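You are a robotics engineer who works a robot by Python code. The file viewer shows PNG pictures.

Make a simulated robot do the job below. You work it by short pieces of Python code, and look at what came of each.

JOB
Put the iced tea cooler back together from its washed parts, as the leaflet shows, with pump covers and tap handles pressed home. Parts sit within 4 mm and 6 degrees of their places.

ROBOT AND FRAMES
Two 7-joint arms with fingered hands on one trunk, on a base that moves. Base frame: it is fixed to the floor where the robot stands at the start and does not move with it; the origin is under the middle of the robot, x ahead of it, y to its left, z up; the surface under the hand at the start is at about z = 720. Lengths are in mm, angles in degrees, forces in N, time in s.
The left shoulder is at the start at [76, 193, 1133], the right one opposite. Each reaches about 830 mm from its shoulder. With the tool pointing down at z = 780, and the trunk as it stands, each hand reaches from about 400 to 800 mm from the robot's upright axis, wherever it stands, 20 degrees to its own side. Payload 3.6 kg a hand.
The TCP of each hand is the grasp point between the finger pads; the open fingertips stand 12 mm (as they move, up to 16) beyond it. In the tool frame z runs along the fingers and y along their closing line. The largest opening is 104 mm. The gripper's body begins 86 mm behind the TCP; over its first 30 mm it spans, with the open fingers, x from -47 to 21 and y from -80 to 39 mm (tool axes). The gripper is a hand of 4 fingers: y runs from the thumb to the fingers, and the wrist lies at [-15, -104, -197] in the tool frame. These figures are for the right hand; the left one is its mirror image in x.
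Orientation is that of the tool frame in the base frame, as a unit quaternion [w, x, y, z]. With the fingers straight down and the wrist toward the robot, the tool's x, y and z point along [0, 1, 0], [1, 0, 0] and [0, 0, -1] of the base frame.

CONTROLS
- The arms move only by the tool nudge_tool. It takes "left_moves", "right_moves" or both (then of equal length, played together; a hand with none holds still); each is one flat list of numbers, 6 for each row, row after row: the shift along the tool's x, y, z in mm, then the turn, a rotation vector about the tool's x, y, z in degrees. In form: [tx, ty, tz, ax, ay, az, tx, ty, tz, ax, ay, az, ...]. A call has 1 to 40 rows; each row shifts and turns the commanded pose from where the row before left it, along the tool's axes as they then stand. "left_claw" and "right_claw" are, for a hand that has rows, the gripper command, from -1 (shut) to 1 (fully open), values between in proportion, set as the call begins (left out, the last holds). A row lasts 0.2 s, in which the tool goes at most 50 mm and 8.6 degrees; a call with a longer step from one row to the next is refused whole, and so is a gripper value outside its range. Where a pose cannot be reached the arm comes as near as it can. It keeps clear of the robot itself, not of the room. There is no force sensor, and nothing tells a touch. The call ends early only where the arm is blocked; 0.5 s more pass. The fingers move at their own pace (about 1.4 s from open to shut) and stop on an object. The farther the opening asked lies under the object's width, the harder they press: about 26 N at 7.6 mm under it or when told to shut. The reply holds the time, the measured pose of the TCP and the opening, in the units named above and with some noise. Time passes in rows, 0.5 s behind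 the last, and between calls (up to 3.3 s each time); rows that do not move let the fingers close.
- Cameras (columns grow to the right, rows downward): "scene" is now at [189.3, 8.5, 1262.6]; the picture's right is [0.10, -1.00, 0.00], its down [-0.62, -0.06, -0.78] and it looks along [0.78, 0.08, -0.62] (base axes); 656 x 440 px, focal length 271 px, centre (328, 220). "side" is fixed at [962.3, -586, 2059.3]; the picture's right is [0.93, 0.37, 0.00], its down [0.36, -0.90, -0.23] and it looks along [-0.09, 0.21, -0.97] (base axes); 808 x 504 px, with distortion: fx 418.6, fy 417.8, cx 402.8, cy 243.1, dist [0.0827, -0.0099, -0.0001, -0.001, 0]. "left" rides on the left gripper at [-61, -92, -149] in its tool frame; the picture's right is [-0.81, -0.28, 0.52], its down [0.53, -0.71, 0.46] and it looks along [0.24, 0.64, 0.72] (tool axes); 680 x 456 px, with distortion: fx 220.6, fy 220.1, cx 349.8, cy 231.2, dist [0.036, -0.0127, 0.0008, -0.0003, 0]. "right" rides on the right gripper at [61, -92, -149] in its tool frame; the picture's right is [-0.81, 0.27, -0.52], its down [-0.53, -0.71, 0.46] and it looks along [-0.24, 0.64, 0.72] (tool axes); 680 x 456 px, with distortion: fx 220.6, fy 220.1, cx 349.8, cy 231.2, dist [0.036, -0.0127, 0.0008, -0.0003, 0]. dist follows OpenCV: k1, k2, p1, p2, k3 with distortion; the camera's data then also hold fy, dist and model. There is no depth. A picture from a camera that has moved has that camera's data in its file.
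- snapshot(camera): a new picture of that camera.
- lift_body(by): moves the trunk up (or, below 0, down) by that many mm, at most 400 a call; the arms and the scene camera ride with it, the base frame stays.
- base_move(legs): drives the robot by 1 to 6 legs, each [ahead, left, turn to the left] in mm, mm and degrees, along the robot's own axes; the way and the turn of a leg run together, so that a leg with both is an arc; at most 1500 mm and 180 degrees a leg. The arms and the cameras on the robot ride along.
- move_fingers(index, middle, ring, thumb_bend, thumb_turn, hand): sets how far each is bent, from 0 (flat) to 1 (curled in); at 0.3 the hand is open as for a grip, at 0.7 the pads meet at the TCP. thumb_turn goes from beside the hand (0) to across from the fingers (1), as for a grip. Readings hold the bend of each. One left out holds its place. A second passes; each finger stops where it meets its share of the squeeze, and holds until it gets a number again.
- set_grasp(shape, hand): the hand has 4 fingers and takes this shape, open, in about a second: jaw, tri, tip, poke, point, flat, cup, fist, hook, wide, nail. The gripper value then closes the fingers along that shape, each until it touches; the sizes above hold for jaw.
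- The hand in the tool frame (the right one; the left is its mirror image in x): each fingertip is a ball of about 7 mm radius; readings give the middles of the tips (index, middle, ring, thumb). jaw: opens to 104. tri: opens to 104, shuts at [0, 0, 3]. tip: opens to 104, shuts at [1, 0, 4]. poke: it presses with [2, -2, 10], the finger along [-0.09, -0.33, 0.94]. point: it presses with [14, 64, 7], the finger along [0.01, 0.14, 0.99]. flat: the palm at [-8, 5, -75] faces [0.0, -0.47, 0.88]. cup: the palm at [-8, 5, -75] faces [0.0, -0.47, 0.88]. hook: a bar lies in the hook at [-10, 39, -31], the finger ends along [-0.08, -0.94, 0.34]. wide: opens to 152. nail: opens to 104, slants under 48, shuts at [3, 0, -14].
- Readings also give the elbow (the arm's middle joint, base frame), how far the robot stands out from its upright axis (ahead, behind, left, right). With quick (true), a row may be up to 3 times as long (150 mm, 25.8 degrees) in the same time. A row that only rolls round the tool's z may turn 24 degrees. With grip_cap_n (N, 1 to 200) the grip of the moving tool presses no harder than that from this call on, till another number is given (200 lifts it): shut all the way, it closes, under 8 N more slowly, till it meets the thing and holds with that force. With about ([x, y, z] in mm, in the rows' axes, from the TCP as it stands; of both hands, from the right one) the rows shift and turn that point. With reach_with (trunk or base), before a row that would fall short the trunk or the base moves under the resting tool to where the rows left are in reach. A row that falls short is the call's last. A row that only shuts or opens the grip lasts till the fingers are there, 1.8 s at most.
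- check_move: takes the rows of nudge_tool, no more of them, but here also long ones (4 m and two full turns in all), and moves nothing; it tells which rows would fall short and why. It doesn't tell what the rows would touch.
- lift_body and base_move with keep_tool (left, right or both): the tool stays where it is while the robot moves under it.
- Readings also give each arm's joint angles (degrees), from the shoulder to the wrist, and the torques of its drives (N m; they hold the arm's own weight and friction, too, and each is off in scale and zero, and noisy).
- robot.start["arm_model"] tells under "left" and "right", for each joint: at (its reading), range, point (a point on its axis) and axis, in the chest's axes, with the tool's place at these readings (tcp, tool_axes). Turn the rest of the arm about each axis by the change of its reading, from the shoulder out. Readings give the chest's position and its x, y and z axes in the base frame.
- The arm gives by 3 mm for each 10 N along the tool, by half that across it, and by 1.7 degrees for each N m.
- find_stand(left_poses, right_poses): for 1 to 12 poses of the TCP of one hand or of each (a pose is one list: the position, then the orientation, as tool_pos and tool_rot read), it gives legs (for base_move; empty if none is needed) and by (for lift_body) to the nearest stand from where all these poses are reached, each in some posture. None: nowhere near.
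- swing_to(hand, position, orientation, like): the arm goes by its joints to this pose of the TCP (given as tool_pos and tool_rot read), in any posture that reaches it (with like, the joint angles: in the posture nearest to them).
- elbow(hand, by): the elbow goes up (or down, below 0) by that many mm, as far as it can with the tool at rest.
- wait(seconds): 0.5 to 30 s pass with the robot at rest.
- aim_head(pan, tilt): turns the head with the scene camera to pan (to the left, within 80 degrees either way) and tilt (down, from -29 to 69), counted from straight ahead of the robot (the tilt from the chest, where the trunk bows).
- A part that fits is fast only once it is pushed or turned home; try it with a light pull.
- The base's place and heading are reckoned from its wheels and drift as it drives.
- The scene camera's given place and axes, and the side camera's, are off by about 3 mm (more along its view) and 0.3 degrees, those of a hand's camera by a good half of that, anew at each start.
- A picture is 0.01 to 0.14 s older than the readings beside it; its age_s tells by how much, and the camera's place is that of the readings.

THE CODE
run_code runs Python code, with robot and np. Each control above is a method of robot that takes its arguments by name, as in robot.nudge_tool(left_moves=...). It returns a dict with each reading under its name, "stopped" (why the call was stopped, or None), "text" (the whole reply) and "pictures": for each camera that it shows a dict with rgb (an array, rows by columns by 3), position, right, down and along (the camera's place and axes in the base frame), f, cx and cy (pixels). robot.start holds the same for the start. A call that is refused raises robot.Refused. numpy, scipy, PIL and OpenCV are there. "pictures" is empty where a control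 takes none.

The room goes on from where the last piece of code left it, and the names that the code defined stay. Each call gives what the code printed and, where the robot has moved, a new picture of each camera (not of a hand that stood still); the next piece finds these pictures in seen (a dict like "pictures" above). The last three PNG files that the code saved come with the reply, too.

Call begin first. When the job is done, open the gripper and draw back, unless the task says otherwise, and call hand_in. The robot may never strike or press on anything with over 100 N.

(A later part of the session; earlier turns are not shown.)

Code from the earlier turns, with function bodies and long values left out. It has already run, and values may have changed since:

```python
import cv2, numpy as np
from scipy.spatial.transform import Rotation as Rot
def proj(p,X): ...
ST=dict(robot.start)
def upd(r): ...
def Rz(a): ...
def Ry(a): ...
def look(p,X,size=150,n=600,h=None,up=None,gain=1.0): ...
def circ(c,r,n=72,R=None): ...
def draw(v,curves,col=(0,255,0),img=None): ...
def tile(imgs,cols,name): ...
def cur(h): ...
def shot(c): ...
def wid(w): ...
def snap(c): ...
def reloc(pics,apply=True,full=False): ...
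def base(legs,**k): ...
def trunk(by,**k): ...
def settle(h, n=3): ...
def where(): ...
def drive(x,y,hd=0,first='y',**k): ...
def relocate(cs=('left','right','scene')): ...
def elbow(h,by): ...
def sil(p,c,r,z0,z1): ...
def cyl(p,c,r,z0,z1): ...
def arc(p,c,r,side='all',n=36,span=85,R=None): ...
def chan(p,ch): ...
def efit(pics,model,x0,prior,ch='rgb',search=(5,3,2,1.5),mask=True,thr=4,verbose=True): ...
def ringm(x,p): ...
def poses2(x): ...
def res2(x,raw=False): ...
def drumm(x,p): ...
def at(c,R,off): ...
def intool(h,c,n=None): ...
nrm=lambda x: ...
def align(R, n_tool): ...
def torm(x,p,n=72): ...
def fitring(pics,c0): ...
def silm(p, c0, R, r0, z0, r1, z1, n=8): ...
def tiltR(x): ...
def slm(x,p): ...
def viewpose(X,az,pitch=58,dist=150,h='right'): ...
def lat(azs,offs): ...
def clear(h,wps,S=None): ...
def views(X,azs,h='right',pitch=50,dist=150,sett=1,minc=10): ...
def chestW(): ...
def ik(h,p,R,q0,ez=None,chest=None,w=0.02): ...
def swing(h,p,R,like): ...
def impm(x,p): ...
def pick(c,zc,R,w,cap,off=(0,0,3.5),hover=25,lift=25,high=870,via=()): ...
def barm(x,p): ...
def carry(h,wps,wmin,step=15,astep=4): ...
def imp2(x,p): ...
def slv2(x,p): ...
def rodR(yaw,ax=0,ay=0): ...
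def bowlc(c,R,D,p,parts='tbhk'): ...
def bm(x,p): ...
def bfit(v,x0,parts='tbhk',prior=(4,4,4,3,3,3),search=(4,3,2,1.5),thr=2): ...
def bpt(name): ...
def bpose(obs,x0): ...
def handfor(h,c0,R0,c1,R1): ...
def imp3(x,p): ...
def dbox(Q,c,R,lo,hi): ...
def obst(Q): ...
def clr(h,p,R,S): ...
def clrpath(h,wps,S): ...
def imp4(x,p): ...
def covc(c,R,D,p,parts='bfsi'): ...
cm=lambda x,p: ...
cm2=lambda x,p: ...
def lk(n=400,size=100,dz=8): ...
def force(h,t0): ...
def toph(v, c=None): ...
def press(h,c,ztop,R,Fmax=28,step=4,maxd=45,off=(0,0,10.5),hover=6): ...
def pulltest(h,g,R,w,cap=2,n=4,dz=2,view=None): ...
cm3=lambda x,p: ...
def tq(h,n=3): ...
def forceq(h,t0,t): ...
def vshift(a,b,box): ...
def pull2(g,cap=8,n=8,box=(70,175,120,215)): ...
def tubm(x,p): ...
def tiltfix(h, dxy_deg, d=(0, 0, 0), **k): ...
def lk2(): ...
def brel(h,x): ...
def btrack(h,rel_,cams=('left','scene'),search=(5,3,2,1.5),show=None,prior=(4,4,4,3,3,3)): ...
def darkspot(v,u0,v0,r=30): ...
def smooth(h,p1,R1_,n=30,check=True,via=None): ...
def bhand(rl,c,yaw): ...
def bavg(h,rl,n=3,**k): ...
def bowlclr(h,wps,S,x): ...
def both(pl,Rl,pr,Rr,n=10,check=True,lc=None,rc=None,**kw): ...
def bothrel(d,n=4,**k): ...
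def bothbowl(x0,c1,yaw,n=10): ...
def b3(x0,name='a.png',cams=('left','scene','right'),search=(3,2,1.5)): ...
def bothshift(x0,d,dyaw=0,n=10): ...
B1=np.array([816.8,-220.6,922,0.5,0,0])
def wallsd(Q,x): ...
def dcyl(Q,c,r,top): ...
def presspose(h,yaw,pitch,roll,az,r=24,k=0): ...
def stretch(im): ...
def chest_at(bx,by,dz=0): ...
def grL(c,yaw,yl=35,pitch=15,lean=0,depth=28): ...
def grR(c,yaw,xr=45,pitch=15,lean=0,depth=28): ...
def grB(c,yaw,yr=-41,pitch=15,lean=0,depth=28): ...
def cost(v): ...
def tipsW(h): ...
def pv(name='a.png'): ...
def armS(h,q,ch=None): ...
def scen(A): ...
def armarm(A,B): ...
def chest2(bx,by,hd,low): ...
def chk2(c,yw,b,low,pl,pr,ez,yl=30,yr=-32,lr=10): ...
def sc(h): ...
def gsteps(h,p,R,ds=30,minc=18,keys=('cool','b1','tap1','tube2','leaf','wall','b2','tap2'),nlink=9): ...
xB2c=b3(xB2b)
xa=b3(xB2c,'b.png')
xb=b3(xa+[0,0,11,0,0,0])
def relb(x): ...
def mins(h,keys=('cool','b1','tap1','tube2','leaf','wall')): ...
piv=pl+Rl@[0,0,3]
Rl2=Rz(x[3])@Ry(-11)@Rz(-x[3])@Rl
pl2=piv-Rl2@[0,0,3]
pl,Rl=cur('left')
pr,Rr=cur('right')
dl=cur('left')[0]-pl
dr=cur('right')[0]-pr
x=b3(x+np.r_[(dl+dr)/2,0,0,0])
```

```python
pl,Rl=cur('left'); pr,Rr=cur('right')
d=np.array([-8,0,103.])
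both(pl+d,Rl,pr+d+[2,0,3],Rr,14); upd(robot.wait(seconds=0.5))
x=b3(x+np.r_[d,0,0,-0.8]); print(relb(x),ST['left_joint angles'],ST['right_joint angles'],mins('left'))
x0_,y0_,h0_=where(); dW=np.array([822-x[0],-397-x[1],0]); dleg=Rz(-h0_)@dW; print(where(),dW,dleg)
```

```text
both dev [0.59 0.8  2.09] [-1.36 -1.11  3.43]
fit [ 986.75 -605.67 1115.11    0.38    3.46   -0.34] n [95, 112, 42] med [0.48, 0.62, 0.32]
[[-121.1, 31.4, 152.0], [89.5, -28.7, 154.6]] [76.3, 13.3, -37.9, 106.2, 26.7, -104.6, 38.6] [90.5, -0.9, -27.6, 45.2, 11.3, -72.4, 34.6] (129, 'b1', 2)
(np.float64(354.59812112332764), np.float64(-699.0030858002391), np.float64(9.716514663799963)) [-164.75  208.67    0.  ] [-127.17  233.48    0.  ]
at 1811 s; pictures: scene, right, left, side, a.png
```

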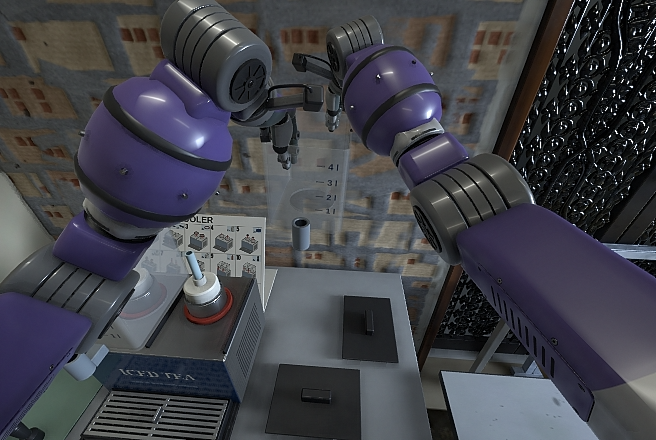

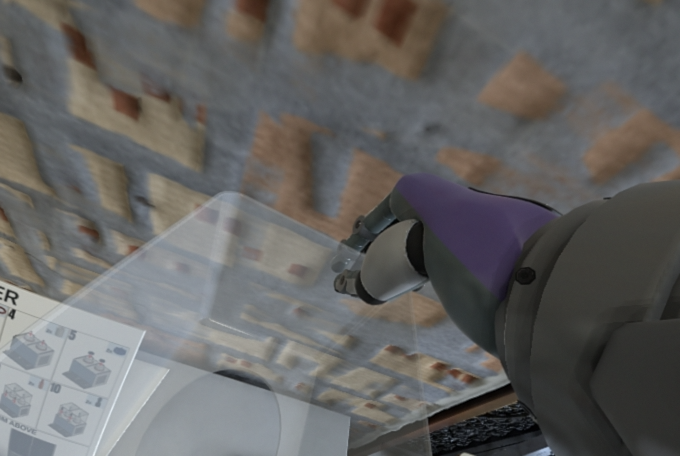

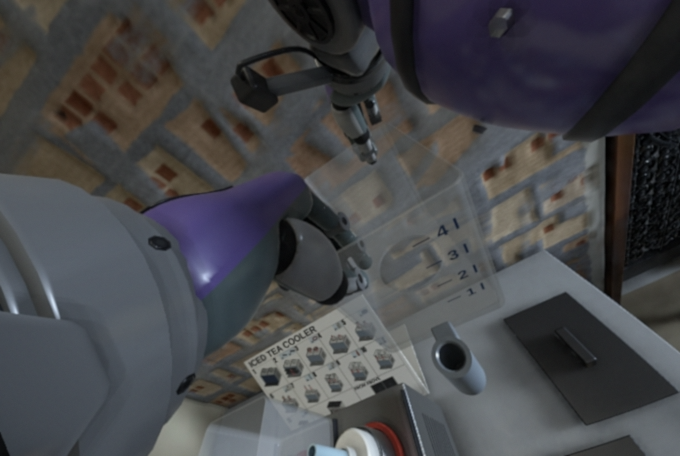

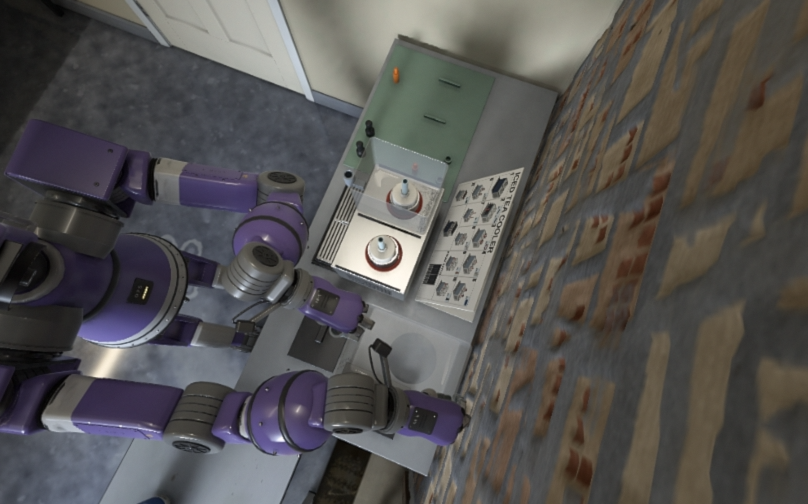

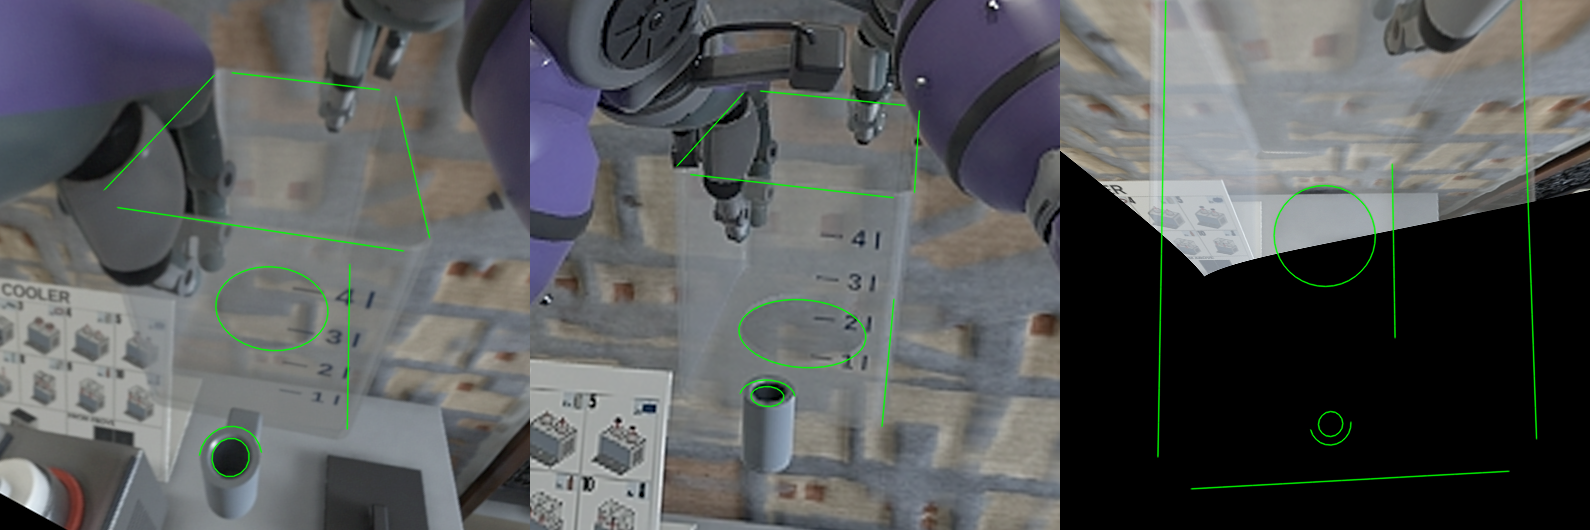

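```python
pl,Rl=cur('left'); rl0=(Rl.T@(x[:3]-pl),Rl.T@rodR(*x[3:]))
base([[float(dleg[0]),float(dleg[1]),0]])
upd(robot.aim_head(pan=-2,tilt=32))
relocate(('left','right','scene'))
def xfrom(rl,h='left'):
    p,R=cur(h); Rb=R@rl[1]; yaw=np.degrees(np.arctan2(Rb[1,0],Rb[0,0])); rv=np.degrees(Rot.from_matrix(Rb@Rz(-yaw)).as_rotvec()); return np.r_[p+R@rl[0],yaw,rv[:2]]
x=b3(xfrom(rl0)); print(relb(x),mins('left'))
```

```text
base None [189.6, -489.2, 10.4]
left 893; right 5357; scene 316; reloc [-5.08  2.86 -0.   -0.    0.    0.08] med px 0.66 0.13
where [ 185.96 -494.75   10.  ]
fit [ 821.71 -397.99 1116.83    0.68    2.89    0.01] n [88, 120, 40] med [0.49, 0.53, 0.44]
[[-120.9, 32.0, 150.8], [87.7, -30.3, 156.7]] (170, 'b1', 11)
at 1820 s; pictures: scene, right, left, side, a.png
```

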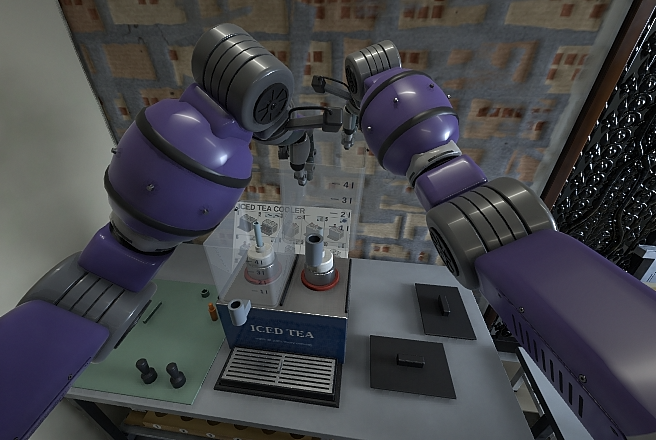

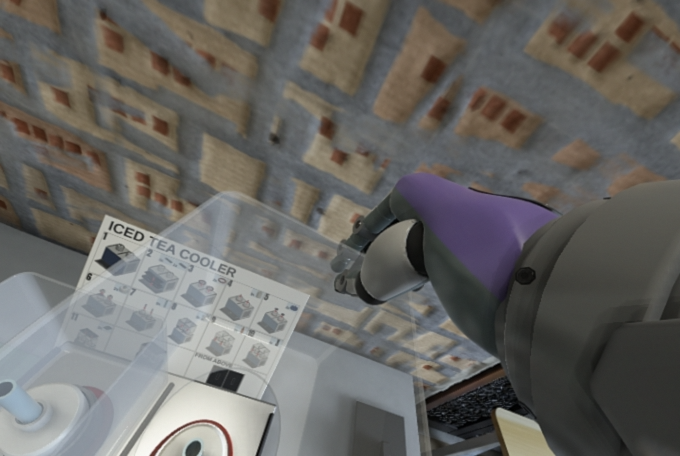

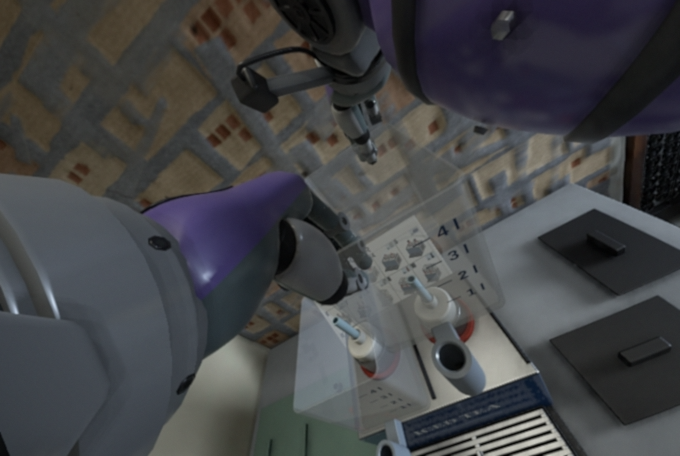

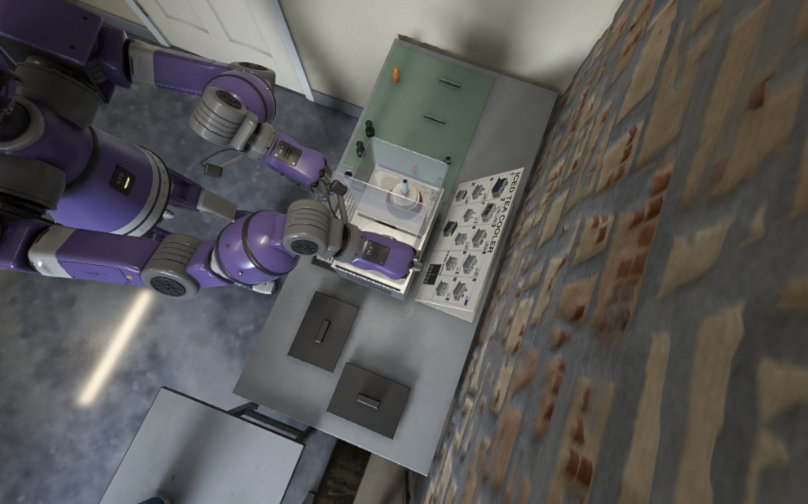

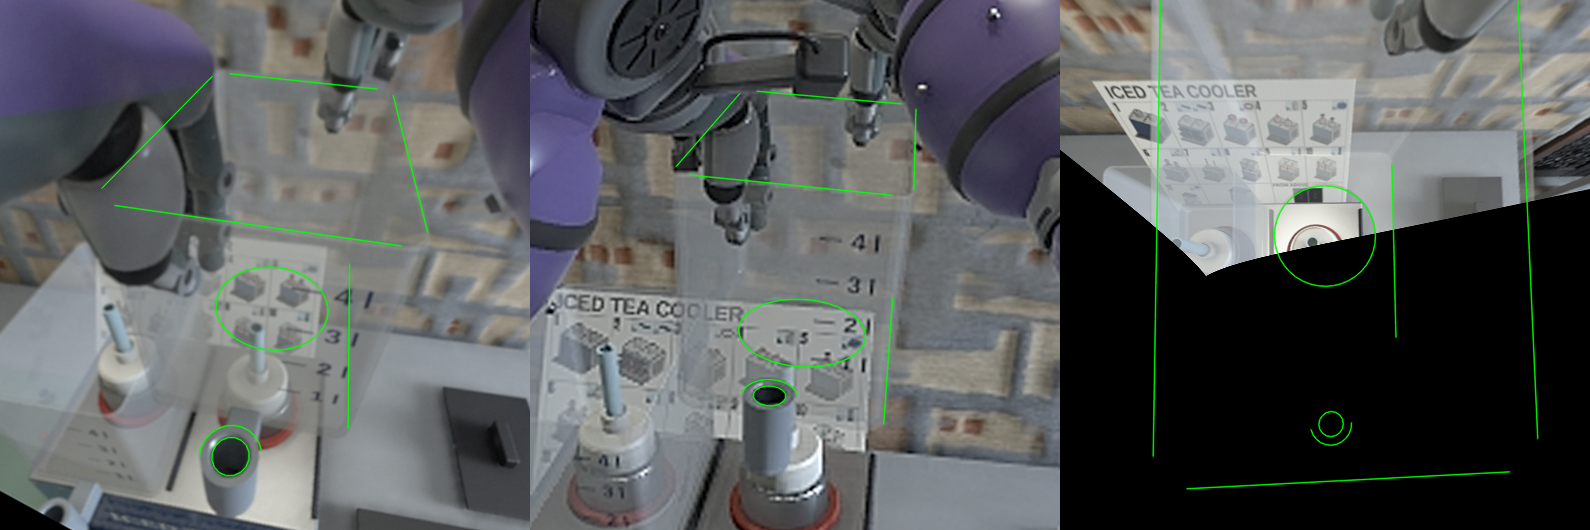

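```python
D2=np.array([820.0,-381.6])
def b4(x0,name='a.png',cams=('left','scene','right'),search=(3,2,1.5)):
    vs=[shot(c) for c in cams]; x,m=bfit(vs,x0,search=search)
    ex=[circ(np.array([*D2,998]),32.75,n=30),circ(np.array([*D2,926]),52,n=30),circ(np.array([*D2,1083]),7.5,n=12)]
    ims=[]
    for v in vs:
        lk=look(v,[x[0]-25,x[1],min(x[2]+50,1010)],330,530,gain=1.3); im=draw(lk,m(x,v)).copy()
        for c in ex:
            for uv in proj(lk,c): 
                if np.isfinite(uv).all(): cv2.circle(im,(int(round(uv[0])),int(round(uv[1]))),1,(255,0,255),-1)
        ims.append(im)
    tile(ims,len(vs),name); return x
d=np.array([820-x[0],-388-x[1],0]); bothrel(d,n=6); x[:3]+=d
d=np.array([0,0,1022-x[2]]); bothrel(d,n=14); x[:3]+=d; upd(robot.wait(seconds=0.5))
x=b4(x); print(relb(x),mins('left'),ST['left_joint angles'],ST['right_joint angles'])
```

```text
both dev [ 0.43 -1.03 -1.46] [-0.28  1.55  0.52]
both dev [-0.28 -1.73 -0.83] [ 0.61  0.05 -0.76]
fit [ 819.85 -385.85 1023.04    0.53    3.86   -0.57] n [84, 108, 43] med [0.47, 0.72, 0.26]
[[-119.3, 32.0, 150.6], [89.5, -29.7, 155.4]] (92, 'b1', 11) [62.7, 18.3, -40.9, 111.4, 20.5, -95.4, 39.9] [79.6, 1.7, -34.2, 51.4, 10.8, -66.6, 41.2]
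at 1825 s; pictures: scene, right, left, side, a.png
```

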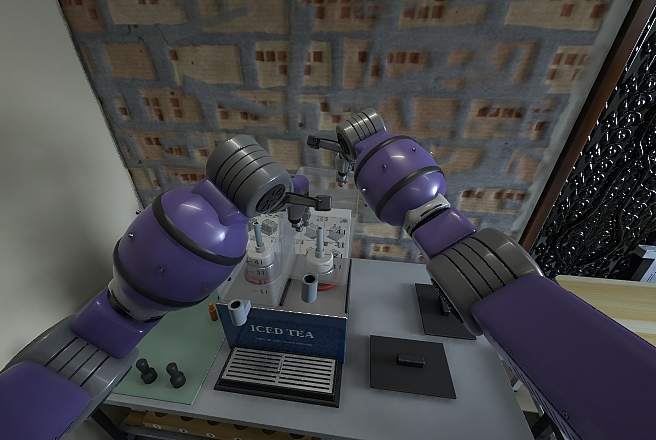

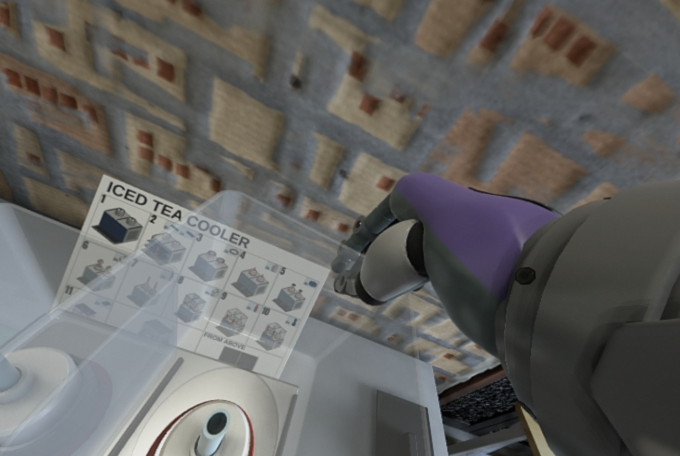

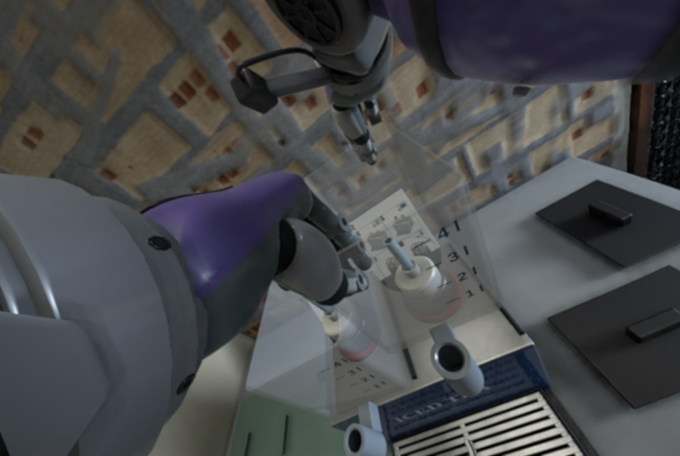

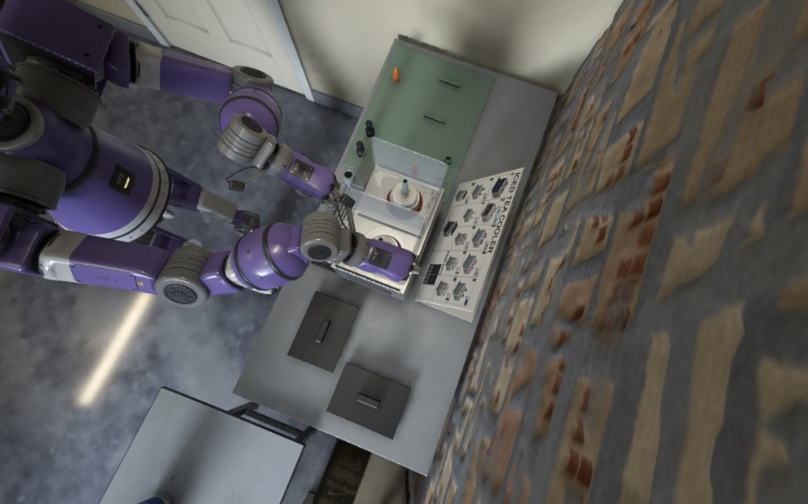

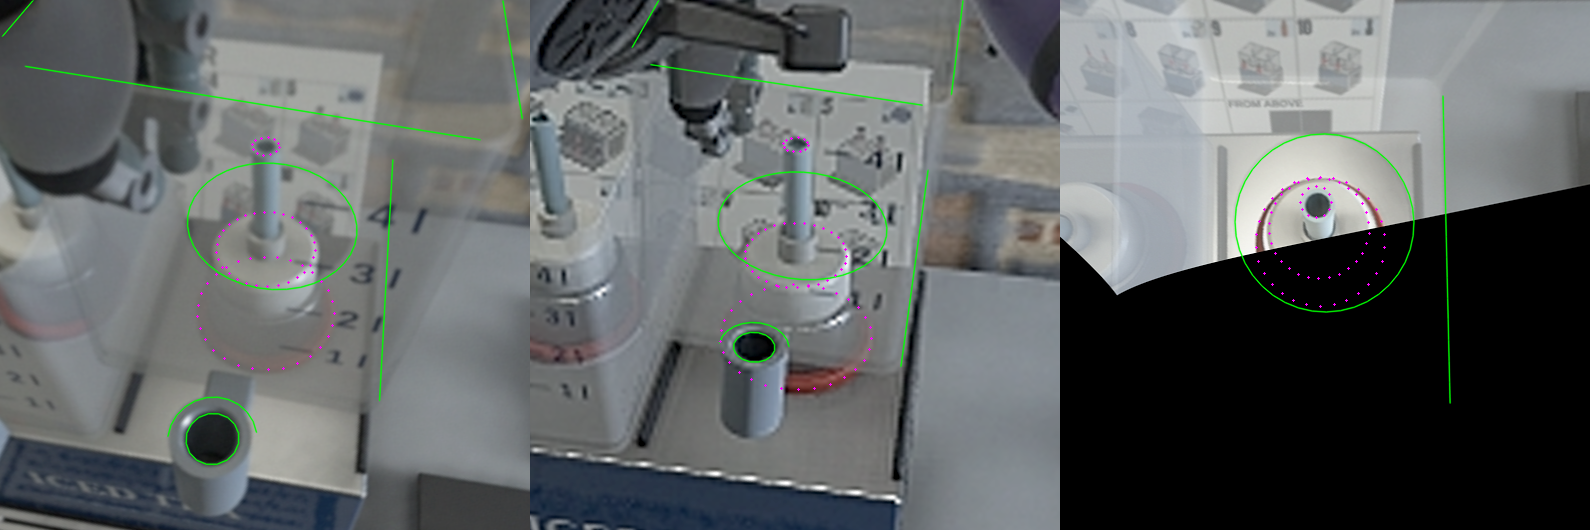

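```python
d=np.array([0,-382.6-x[1],0]); bothrel(d,n=4); x[:3]+=d
d=np.array([0,0,946-x[2]]); bothrel(d,n=14); x[:3]+=d; upd(robot.wait(seconds=1))
x=b4(x); print(relb(x),mins('left'),ST['left_joint angles'],ST['right_joint angles'])
```

```text
both dev [-0.15 -0.18 -0.23] [-0.47  0.7  -0.86]
both dev [ 0.55 -1.19 -1.3 ] [0.24 2.1  0.08]
fit [ 821.6  -383.15  944.75    0.9     3.     -0.75] n [86, 114, 48] med [0.53, 0.7, 0.5]
[[-120.4, 31.2, 152.6], [88.0, -32.0, 155.9]] (45, 'b1', 16) [53.6, 21.4, -44.4, 110.8, 14.9, -85.2, 41.8] [72.9, 1.2, -35.4, 49.2, 7.1, -58.7, 44.1]
at 1830 s; pictures: scene, right, left, side, a.png
```

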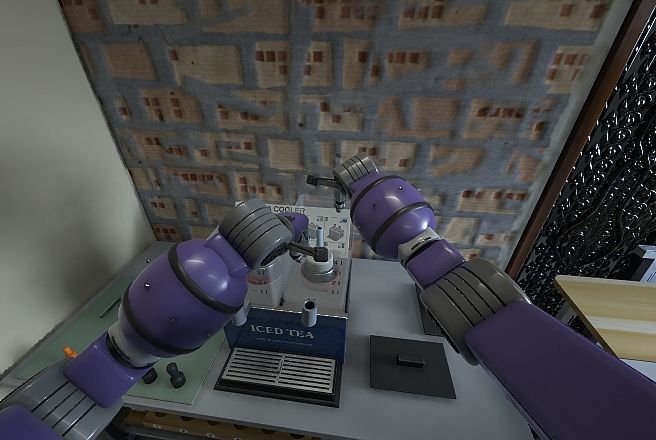

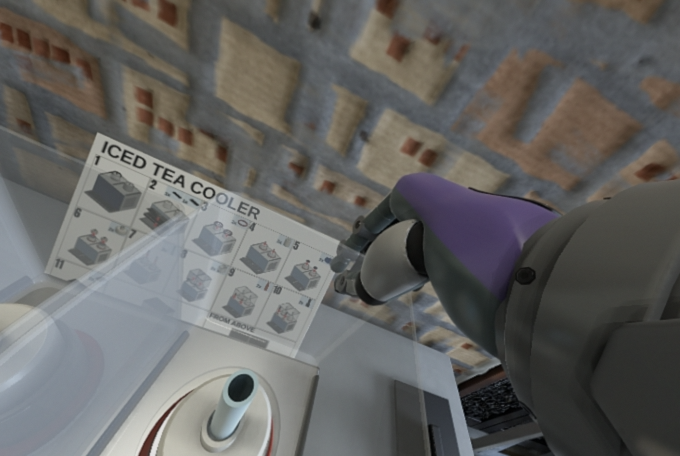

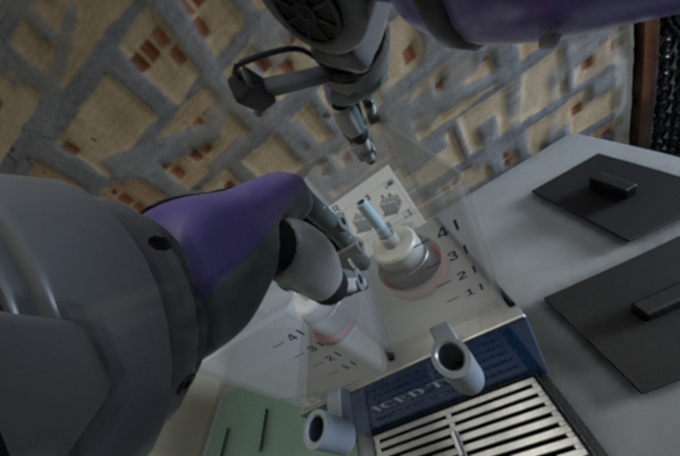

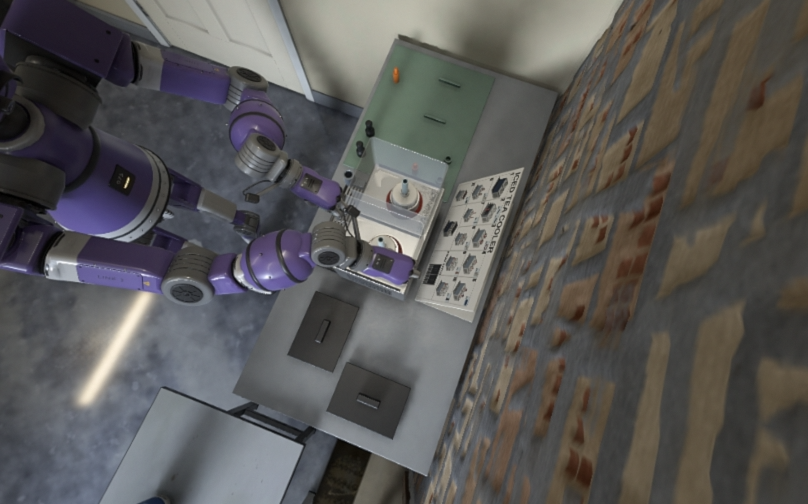

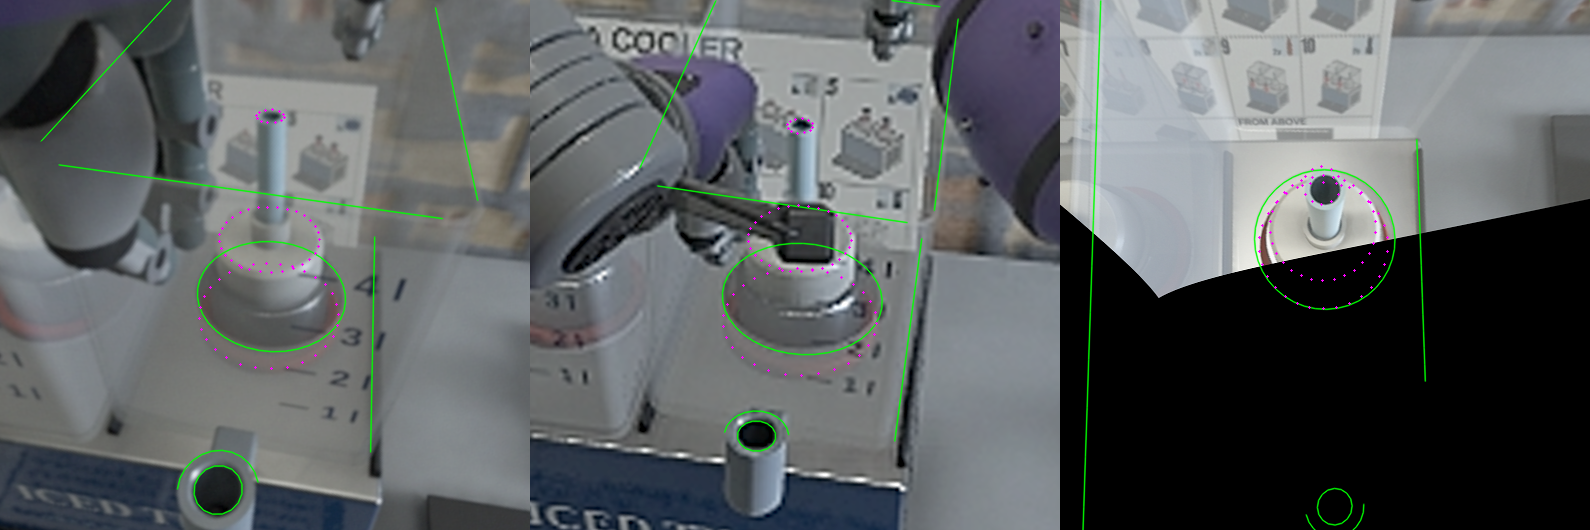

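```python
bothshift(x,[-1.7,1.4,-8],-0.2,n=6); x+=[-1.7,1.4,-8,-0.2,0,0]; upd(robot.wait(seconds=1))
x=b4(x,'b.png'); tL=tq('left',2); tR=np.array(ST['right_joint torques'])
d=np.array([np.clip(819.7-x[0],-1.5,1.5),np.clip(-381.7-x[1],-1.5,1.5),926.5-x[2]]); print(d)
bothrel(d,n=8); x[:3]+=d; upd(robot.wait(seconds=1)); print(force('left',tL),force('right',tR))
x=b4(x); print(relb(x))
```

```text
both dev [-0.21 -0.3  -0.1 ] [-2.03  0.23 -0.92]
fit [ 822.07 -381.75  938.      0.05    2.88   -1.52] n [88, 103, 40] med [0.47, 0.53, 0.44]
[ -1.5    0.05 -11.5 ]
both dev [-0.8   0.76  0.51] [-0.92  1.68  0.39]
[0.78 1.08 0.67] [0.63 0.05 1.71]
fit [ 818.2  -383.09  927.32    0.67    2.24   -1.33] n [107, 116, 35] med [0.42, 0.5, 0.5]
[[-118.7, 30.4, 152.1], [89.7, -32.7, 152.5]]
at 1836 s; pictures: scene, right, left, side, b.png, a.png
```

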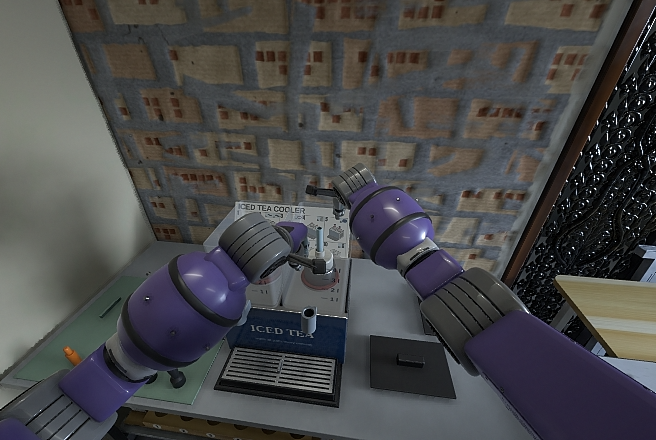

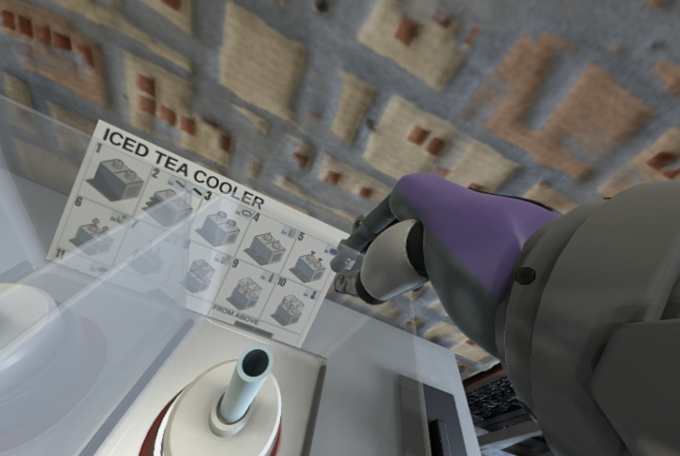

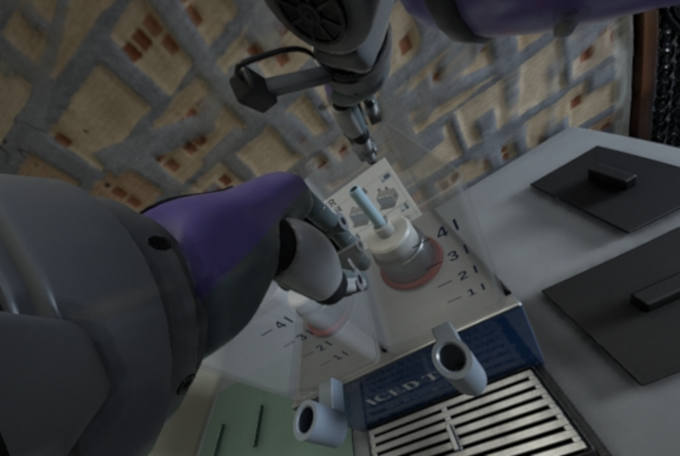

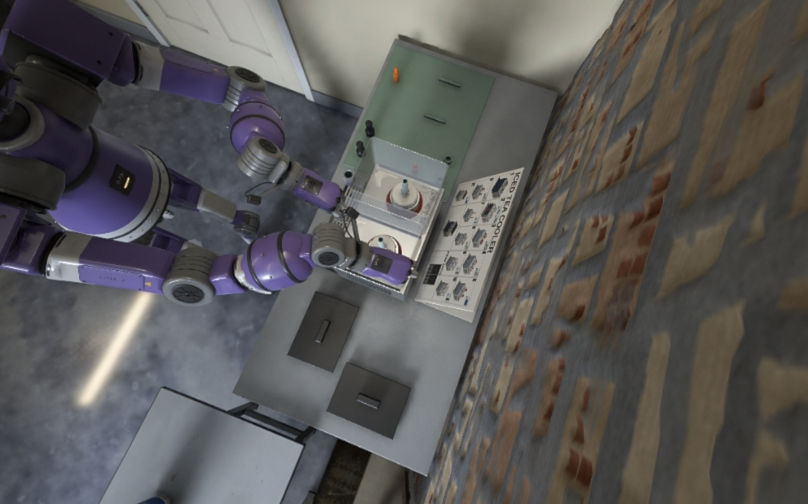

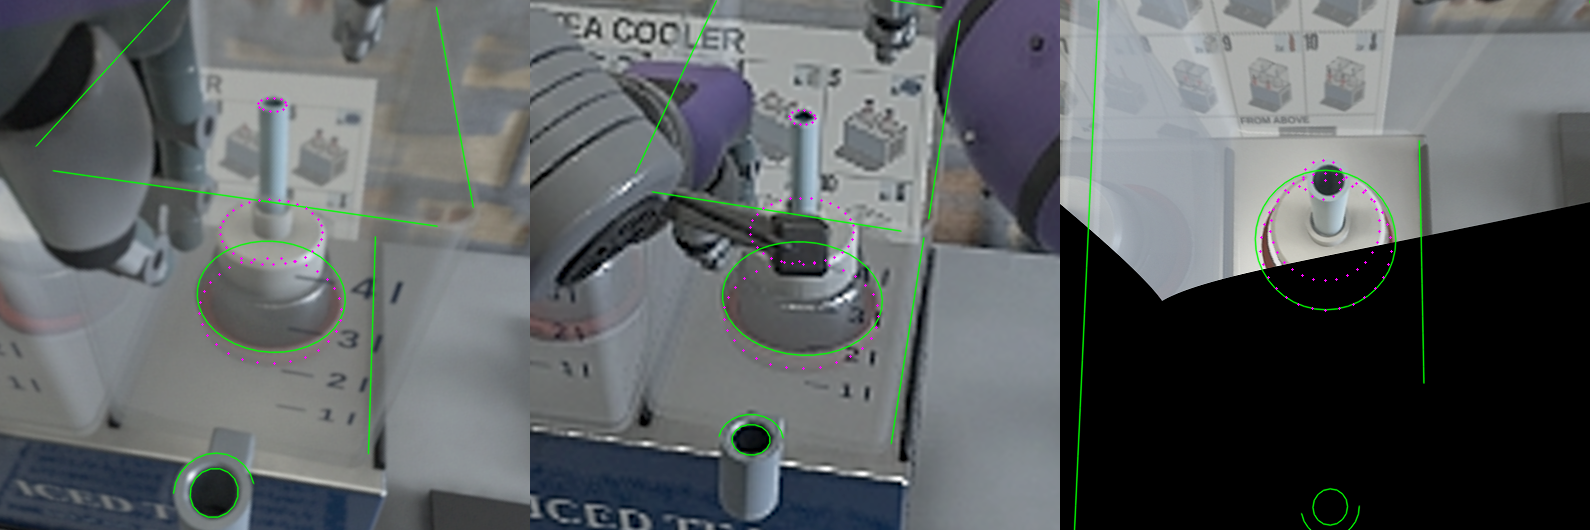

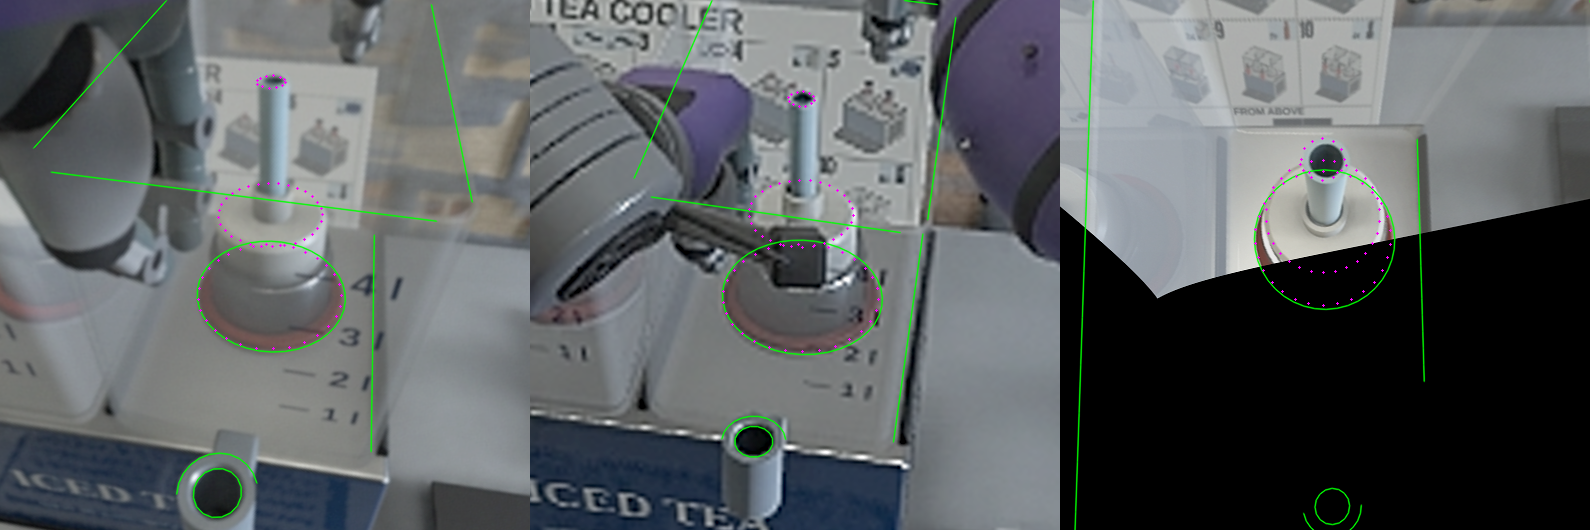

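```python
bothbowl(x,[819.0,-382.4,921.0],0.6,n=10); upd(robot.wait(seconds=1)); print(force('left',tL),force('right',tR))
x=b4(np.array([819.3,-382.3,922,0.6,0,0])); print(relb(x))
```

```text
both dev [-1.1   1.38  0.44] [-1.09  1.37  1.11]
[1.25 0.01 0.74] [0.14 1.03 3.05]
fit [ 817.4  -382.66  922.53   -0.     -0.13    0.04] n [92, 112, 47] med [0.37, 0.69, 0.36]
[[-117.5, 29.1, 150.5], [91.5, -31.8, 150.9]]
at 1839 s; pictures: scene, right, left, side, a.png
```

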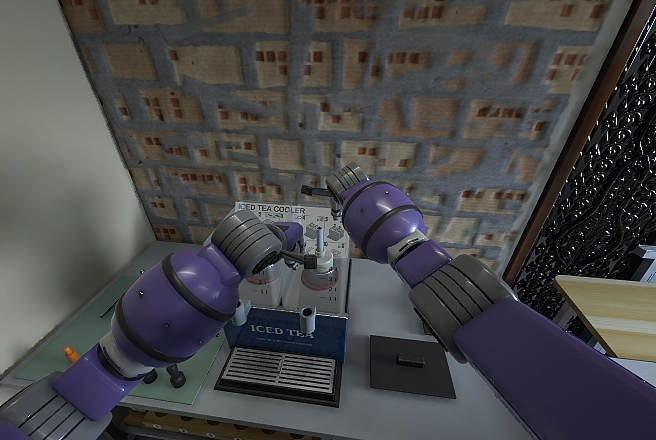

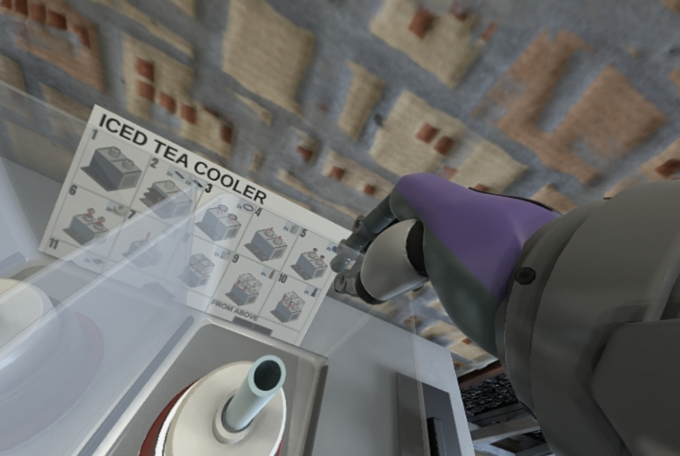

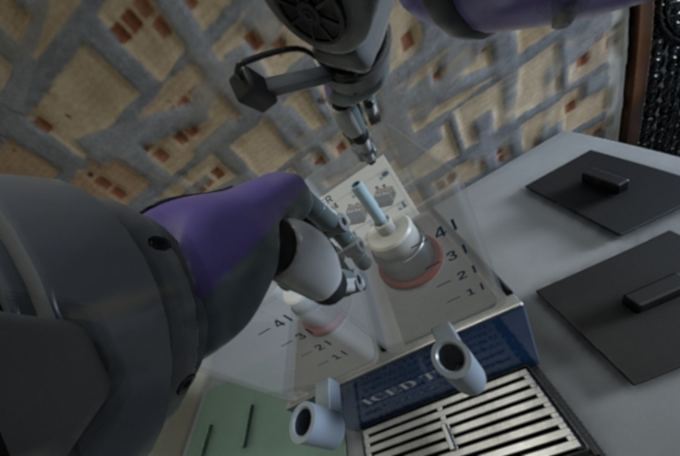

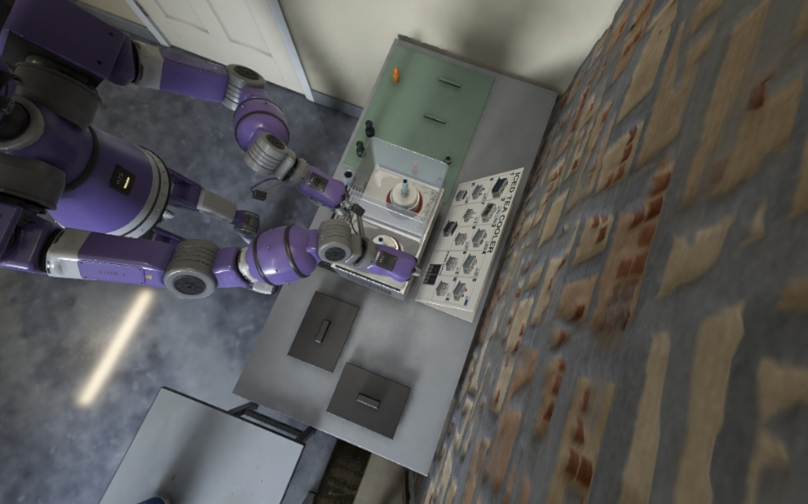

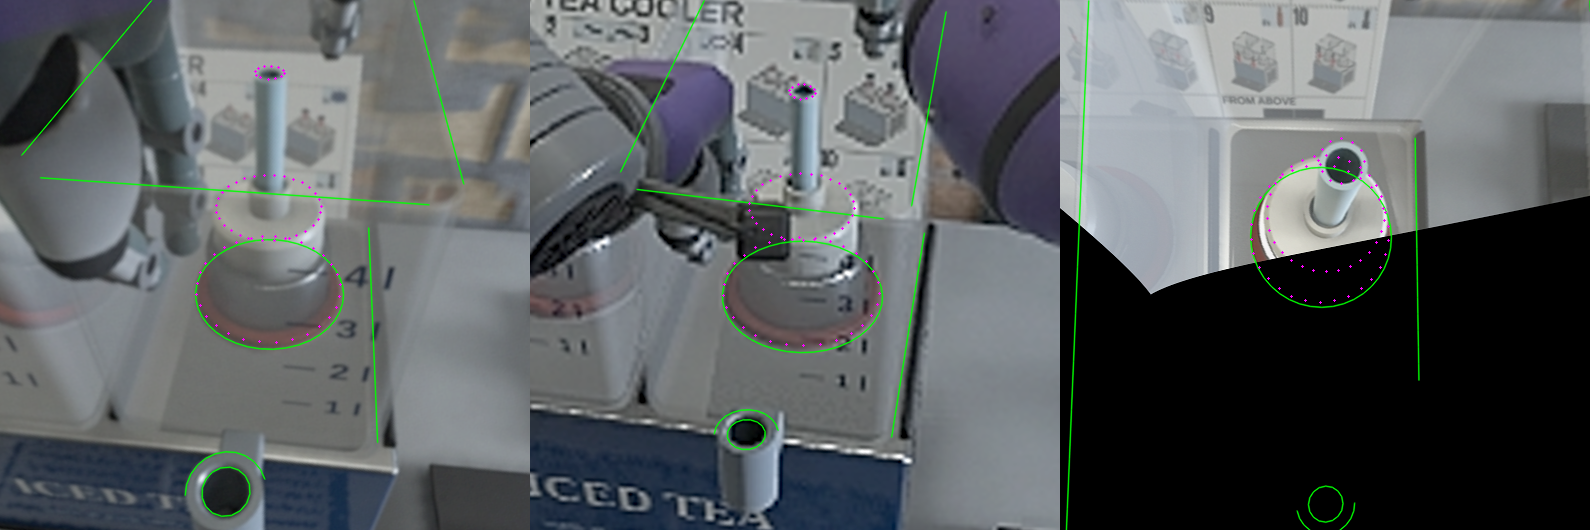

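```python
bothrel(np.array([-0.5,0,0.8]),n=3)
bothrel(np.zeros(3),n=6,lc=wid(44),rc=wid(44)); print(ST['left_gripper_width'],ST['right_gripper_width'])
bothrel(np.array([0,0,75.]),n=10); settle('left',1); settle('right',1)
x=b4(x,'b.png'); B2=x.copy()
xl=b3(B1,'a.png')
```

```text
both dev [-1.    1.89 -0.06] [-2.09  1.48  1.21]
both dev [-1.    1.99 -0.06] [-1.49  1.28 -0.59]
44.1 42.0
both dev [-0.61  0.08 -0.66] [-2.5   0.69  0.31]
fit [ 818.81 -383.61  922.72    0.19   -0.55   -0.19] n [97, 118, 41] med [0.31, 0.49, 0.32]
fit [ 816.28 -222.18  923.23    0.54   -0.35   -0.35] n [63, 116, 33] med [0.17, 0.36, 0.62]
at 1848 s; pictures: scene, right, left, side, b.png, a.png
```

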